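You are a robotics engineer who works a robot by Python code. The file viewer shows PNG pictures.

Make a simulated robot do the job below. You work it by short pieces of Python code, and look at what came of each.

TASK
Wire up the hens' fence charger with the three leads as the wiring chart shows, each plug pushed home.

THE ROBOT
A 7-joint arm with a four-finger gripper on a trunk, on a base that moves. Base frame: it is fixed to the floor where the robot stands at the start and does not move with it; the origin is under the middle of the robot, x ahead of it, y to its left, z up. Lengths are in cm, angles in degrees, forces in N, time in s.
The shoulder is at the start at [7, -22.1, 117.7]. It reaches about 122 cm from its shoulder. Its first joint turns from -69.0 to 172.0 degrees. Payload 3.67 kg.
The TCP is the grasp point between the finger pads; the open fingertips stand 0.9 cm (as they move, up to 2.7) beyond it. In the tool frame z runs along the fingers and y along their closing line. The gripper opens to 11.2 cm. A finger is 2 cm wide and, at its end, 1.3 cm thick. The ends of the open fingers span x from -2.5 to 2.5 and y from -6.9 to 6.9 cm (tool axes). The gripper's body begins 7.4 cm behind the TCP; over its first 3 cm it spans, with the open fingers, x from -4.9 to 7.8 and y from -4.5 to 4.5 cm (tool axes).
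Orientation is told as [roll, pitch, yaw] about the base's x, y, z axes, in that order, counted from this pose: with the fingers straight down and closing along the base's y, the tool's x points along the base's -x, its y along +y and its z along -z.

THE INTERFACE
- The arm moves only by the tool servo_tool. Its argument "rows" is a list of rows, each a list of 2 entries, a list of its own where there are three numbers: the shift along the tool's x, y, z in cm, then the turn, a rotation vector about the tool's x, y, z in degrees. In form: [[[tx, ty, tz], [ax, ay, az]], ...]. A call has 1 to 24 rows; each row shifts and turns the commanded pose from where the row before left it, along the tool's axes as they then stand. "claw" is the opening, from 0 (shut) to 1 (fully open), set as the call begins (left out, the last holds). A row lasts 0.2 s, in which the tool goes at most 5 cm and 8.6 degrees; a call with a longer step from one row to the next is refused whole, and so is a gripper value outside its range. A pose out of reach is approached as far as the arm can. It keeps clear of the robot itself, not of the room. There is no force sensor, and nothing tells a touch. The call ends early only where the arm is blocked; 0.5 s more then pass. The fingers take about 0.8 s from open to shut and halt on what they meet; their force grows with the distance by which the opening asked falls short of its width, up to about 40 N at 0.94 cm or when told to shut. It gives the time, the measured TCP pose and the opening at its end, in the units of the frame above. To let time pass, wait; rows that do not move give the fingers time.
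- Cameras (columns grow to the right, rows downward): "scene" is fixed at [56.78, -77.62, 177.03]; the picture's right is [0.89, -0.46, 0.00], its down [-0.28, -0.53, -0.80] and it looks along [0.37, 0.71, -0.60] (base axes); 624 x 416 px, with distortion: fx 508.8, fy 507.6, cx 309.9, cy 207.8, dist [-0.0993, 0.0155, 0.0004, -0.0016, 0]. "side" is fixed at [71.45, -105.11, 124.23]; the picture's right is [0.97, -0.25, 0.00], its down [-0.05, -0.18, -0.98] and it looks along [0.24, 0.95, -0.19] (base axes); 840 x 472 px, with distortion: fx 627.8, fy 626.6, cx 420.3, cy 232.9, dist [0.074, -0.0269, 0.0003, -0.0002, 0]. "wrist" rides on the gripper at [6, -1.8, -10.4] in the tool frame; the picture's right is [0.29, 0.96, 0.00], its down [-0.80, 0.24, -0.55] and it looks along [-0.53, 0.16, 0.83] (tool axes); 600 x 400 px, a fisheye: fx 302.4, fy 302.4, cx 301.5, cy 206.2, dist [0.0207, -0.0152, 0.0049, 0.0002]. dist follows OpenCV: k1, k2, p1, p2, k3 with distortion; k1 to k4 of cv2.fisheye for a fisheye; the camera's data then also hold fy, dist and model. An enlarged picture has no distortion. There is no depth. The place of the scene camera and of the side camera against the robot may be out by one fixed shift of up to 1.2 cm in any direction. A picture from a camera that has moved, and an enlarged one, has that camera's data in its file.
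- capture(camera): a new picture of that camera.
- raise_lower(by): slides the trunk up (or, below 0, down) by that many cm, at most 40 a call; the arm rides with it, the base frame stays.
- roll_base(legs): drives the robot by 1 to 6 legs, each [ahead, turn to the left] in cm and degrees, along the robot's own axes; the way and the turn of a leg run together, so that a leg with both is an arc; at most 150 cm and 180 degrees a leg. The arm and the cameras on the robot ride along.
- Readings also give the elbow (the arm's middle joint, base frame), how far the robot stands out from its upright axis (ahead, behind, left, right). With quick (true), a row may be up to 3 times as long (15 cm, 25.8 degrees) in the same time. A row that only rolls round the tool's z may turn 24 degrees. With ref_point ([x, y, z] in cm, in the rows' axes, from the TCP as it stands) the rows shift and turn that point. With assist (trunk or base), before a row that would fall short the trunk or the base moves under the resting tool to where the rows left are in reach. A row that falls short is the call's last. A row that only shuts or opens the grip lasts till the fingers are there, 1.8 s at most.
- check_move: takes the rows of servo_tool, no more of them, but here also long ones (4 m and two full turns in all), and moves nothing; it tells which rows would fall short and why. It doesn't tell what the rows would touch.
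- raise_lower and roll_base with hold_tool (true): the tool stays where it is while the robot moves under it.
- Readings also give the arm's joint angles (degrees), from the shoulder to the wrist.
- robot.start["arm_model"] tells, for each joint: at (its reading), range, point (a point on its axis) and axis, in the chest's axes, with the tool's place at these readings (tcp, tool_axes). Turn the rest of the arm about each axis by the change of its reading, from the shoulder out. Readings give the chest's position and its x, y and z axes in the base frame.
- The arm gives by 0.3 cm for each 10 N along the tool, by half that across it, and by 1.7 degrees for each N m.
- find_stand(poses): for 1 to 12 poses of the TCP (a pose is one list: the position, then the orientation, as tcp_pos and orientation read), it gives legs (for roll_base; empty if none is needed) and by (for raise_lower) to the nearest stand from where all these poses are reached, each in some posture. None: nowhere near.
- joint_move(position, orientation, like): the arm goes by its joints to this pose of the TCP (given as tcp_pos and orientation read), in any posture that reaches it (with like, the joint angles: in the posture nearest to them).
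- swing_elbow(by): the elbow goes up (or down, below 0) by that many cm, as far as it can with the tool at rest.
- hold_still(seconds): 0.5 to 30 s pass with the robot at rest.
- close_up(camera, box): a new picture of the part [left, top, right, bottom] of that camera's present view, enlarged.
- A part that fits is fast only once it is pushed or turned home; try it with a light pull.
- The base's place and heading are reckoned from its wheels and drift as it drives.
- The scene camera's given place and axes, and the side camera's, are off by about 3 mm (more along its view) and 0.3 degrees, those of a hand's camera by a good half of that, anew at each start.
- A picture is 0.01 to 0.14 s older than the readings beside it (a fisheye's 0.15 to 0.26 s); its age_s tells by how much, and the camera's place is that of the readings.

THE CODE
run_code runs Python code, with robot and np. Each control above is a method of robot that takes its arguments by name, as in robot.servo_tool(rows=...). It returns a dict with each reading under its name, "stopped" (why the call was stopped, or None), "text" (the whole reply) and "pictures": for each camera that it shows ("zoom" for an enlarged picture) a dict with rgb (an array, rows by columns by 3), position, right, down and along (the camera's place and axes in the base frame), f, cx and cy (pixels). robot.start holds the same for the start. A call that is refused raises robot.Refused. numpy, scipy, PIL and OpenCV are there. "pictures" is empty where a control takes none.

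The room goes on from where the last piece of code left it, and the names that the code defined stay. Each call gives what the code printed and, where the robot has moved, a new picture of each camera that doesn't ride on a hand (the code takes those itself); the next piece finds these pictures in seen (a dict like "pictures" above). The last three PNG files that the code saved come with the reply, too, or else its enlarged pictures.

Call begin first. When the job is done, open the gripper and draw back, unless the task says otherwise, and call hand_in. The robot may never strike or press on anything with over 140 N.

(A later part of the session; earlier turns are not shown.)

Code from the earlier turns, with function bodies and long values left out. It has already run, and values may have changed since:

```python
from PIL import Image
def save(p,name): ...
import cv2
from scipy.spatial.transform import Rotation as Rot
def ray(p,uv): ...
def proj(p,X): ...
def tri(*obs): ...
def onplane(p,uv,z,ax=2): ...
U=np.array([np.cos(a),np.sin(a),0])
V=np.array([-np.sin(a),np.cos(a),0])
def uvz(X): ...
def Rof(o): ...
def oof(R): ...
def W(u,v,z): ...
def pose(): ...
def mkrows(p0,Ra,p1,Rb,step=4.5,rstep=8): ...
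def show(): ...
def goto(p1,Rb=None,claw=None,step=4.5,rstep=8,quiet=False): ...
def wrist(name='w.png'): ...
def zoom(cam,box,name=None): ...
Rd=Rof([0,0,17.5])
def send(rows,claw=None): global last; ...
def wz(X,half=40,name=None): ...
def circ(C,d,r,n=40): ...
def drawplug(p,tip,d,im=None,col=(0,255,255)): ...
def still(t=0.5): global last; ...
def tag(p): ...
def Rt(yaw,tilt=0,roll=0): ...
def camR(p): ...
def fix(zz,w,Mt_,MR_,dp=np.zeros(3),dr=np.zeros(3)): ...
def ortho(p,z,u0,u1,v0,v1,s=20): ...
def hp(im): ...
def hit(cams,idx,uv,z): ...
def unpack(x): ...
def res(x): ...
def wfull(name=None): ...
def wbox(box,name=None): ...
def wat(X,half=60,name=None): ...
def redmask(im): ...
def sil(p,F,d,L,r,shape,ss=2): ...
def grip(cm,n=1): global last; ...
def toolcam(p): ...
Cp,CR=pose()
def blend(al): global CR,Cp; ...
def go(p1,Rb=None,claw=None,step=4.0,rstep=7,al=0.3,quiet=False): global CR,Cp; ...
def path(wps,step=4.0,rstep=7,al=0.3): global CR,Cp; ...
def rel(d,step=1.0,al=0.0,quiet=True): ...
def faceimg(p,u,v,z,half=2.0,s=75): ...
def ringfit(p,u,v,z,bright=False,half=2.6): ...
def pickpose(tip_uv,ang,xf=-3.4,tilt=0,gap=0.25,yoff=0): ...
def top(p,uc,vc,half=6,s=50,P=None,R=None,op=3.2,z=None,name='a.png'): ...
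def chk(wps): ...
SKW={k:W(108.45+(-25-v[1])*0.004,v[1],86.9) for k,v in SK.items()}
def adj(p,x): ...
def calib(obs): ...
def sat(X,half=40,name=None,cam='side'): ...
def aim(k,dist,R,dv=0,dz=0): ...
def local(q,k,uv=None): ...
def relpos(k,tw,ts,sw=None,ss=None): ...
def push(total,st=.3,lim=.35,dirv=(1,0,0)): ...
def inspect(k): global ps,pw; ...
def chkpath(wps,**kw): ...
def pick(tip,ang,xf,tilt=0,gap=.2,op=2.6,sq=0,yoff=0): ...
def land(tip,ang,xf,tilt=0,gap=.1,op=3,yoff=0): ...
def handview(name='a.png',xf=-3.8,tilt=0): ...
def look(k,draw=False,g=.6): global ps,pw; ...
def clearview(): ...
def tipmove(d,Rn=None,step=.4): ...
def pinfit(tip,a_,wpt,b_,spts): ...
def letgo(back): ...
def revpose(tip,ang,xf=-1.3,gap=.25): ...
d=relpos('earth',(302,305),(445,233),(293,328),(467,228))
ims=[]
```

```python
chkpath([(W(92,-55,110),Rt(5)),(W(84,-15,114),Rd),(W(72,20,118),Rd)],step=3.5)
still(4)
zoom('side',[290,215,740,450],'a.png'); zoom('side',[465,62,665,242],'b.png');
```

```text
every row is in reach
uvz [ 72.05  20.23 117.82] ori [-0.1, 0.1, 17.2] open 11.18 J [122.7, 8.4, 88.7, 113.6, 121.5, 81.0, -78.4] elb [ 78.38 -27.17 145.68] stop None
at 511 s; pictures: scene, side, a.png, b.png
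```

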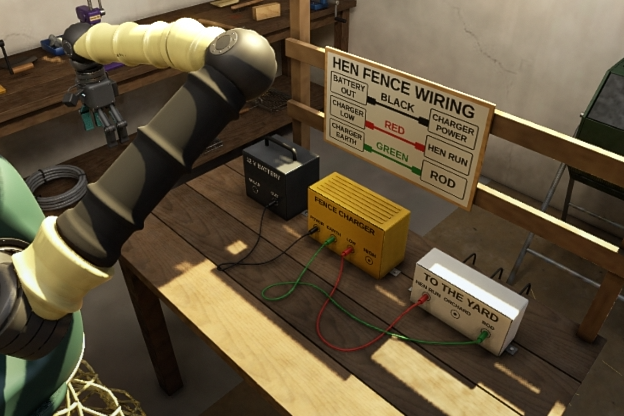

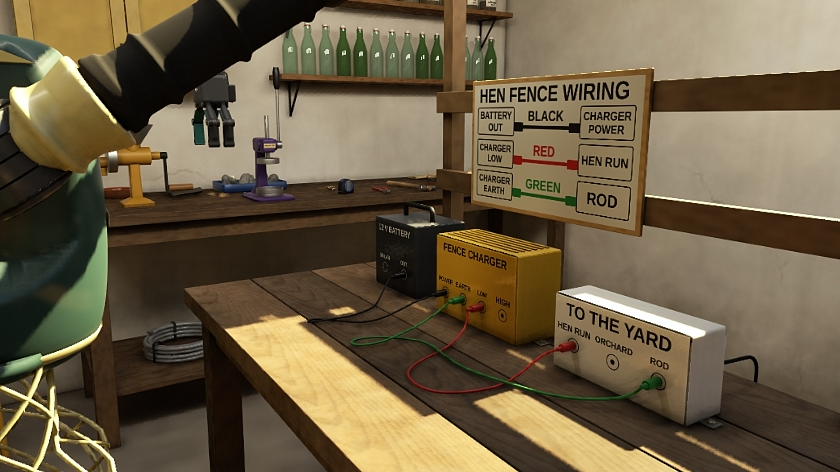

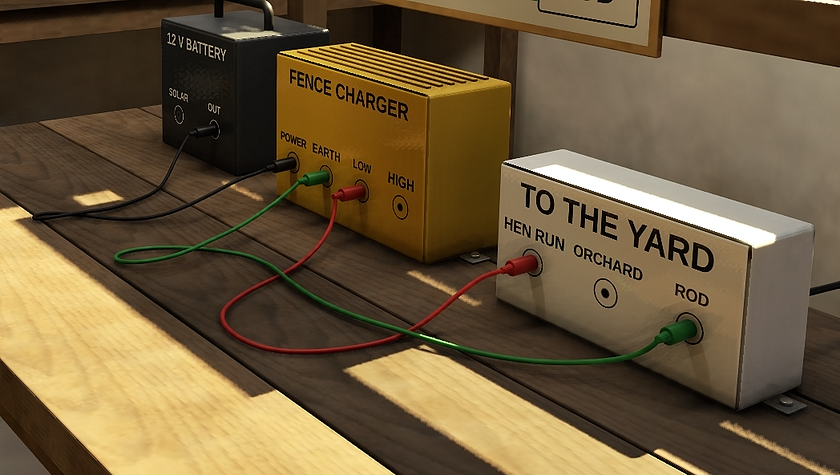

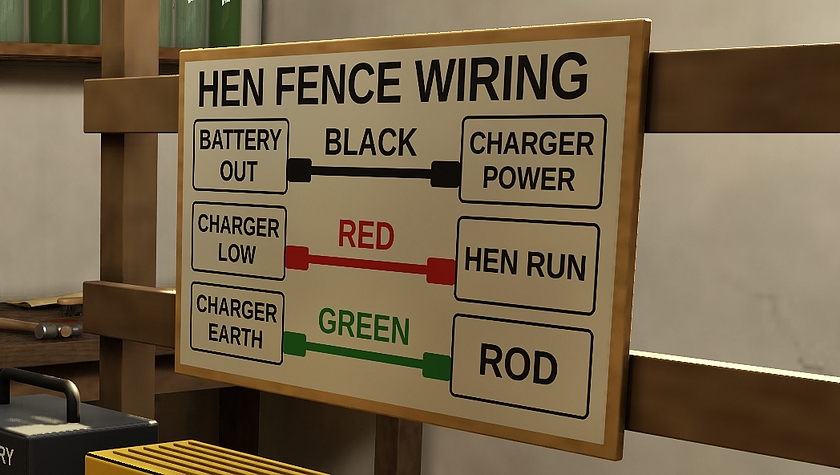

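Request:
hand_in()

```text
Handed in.
```

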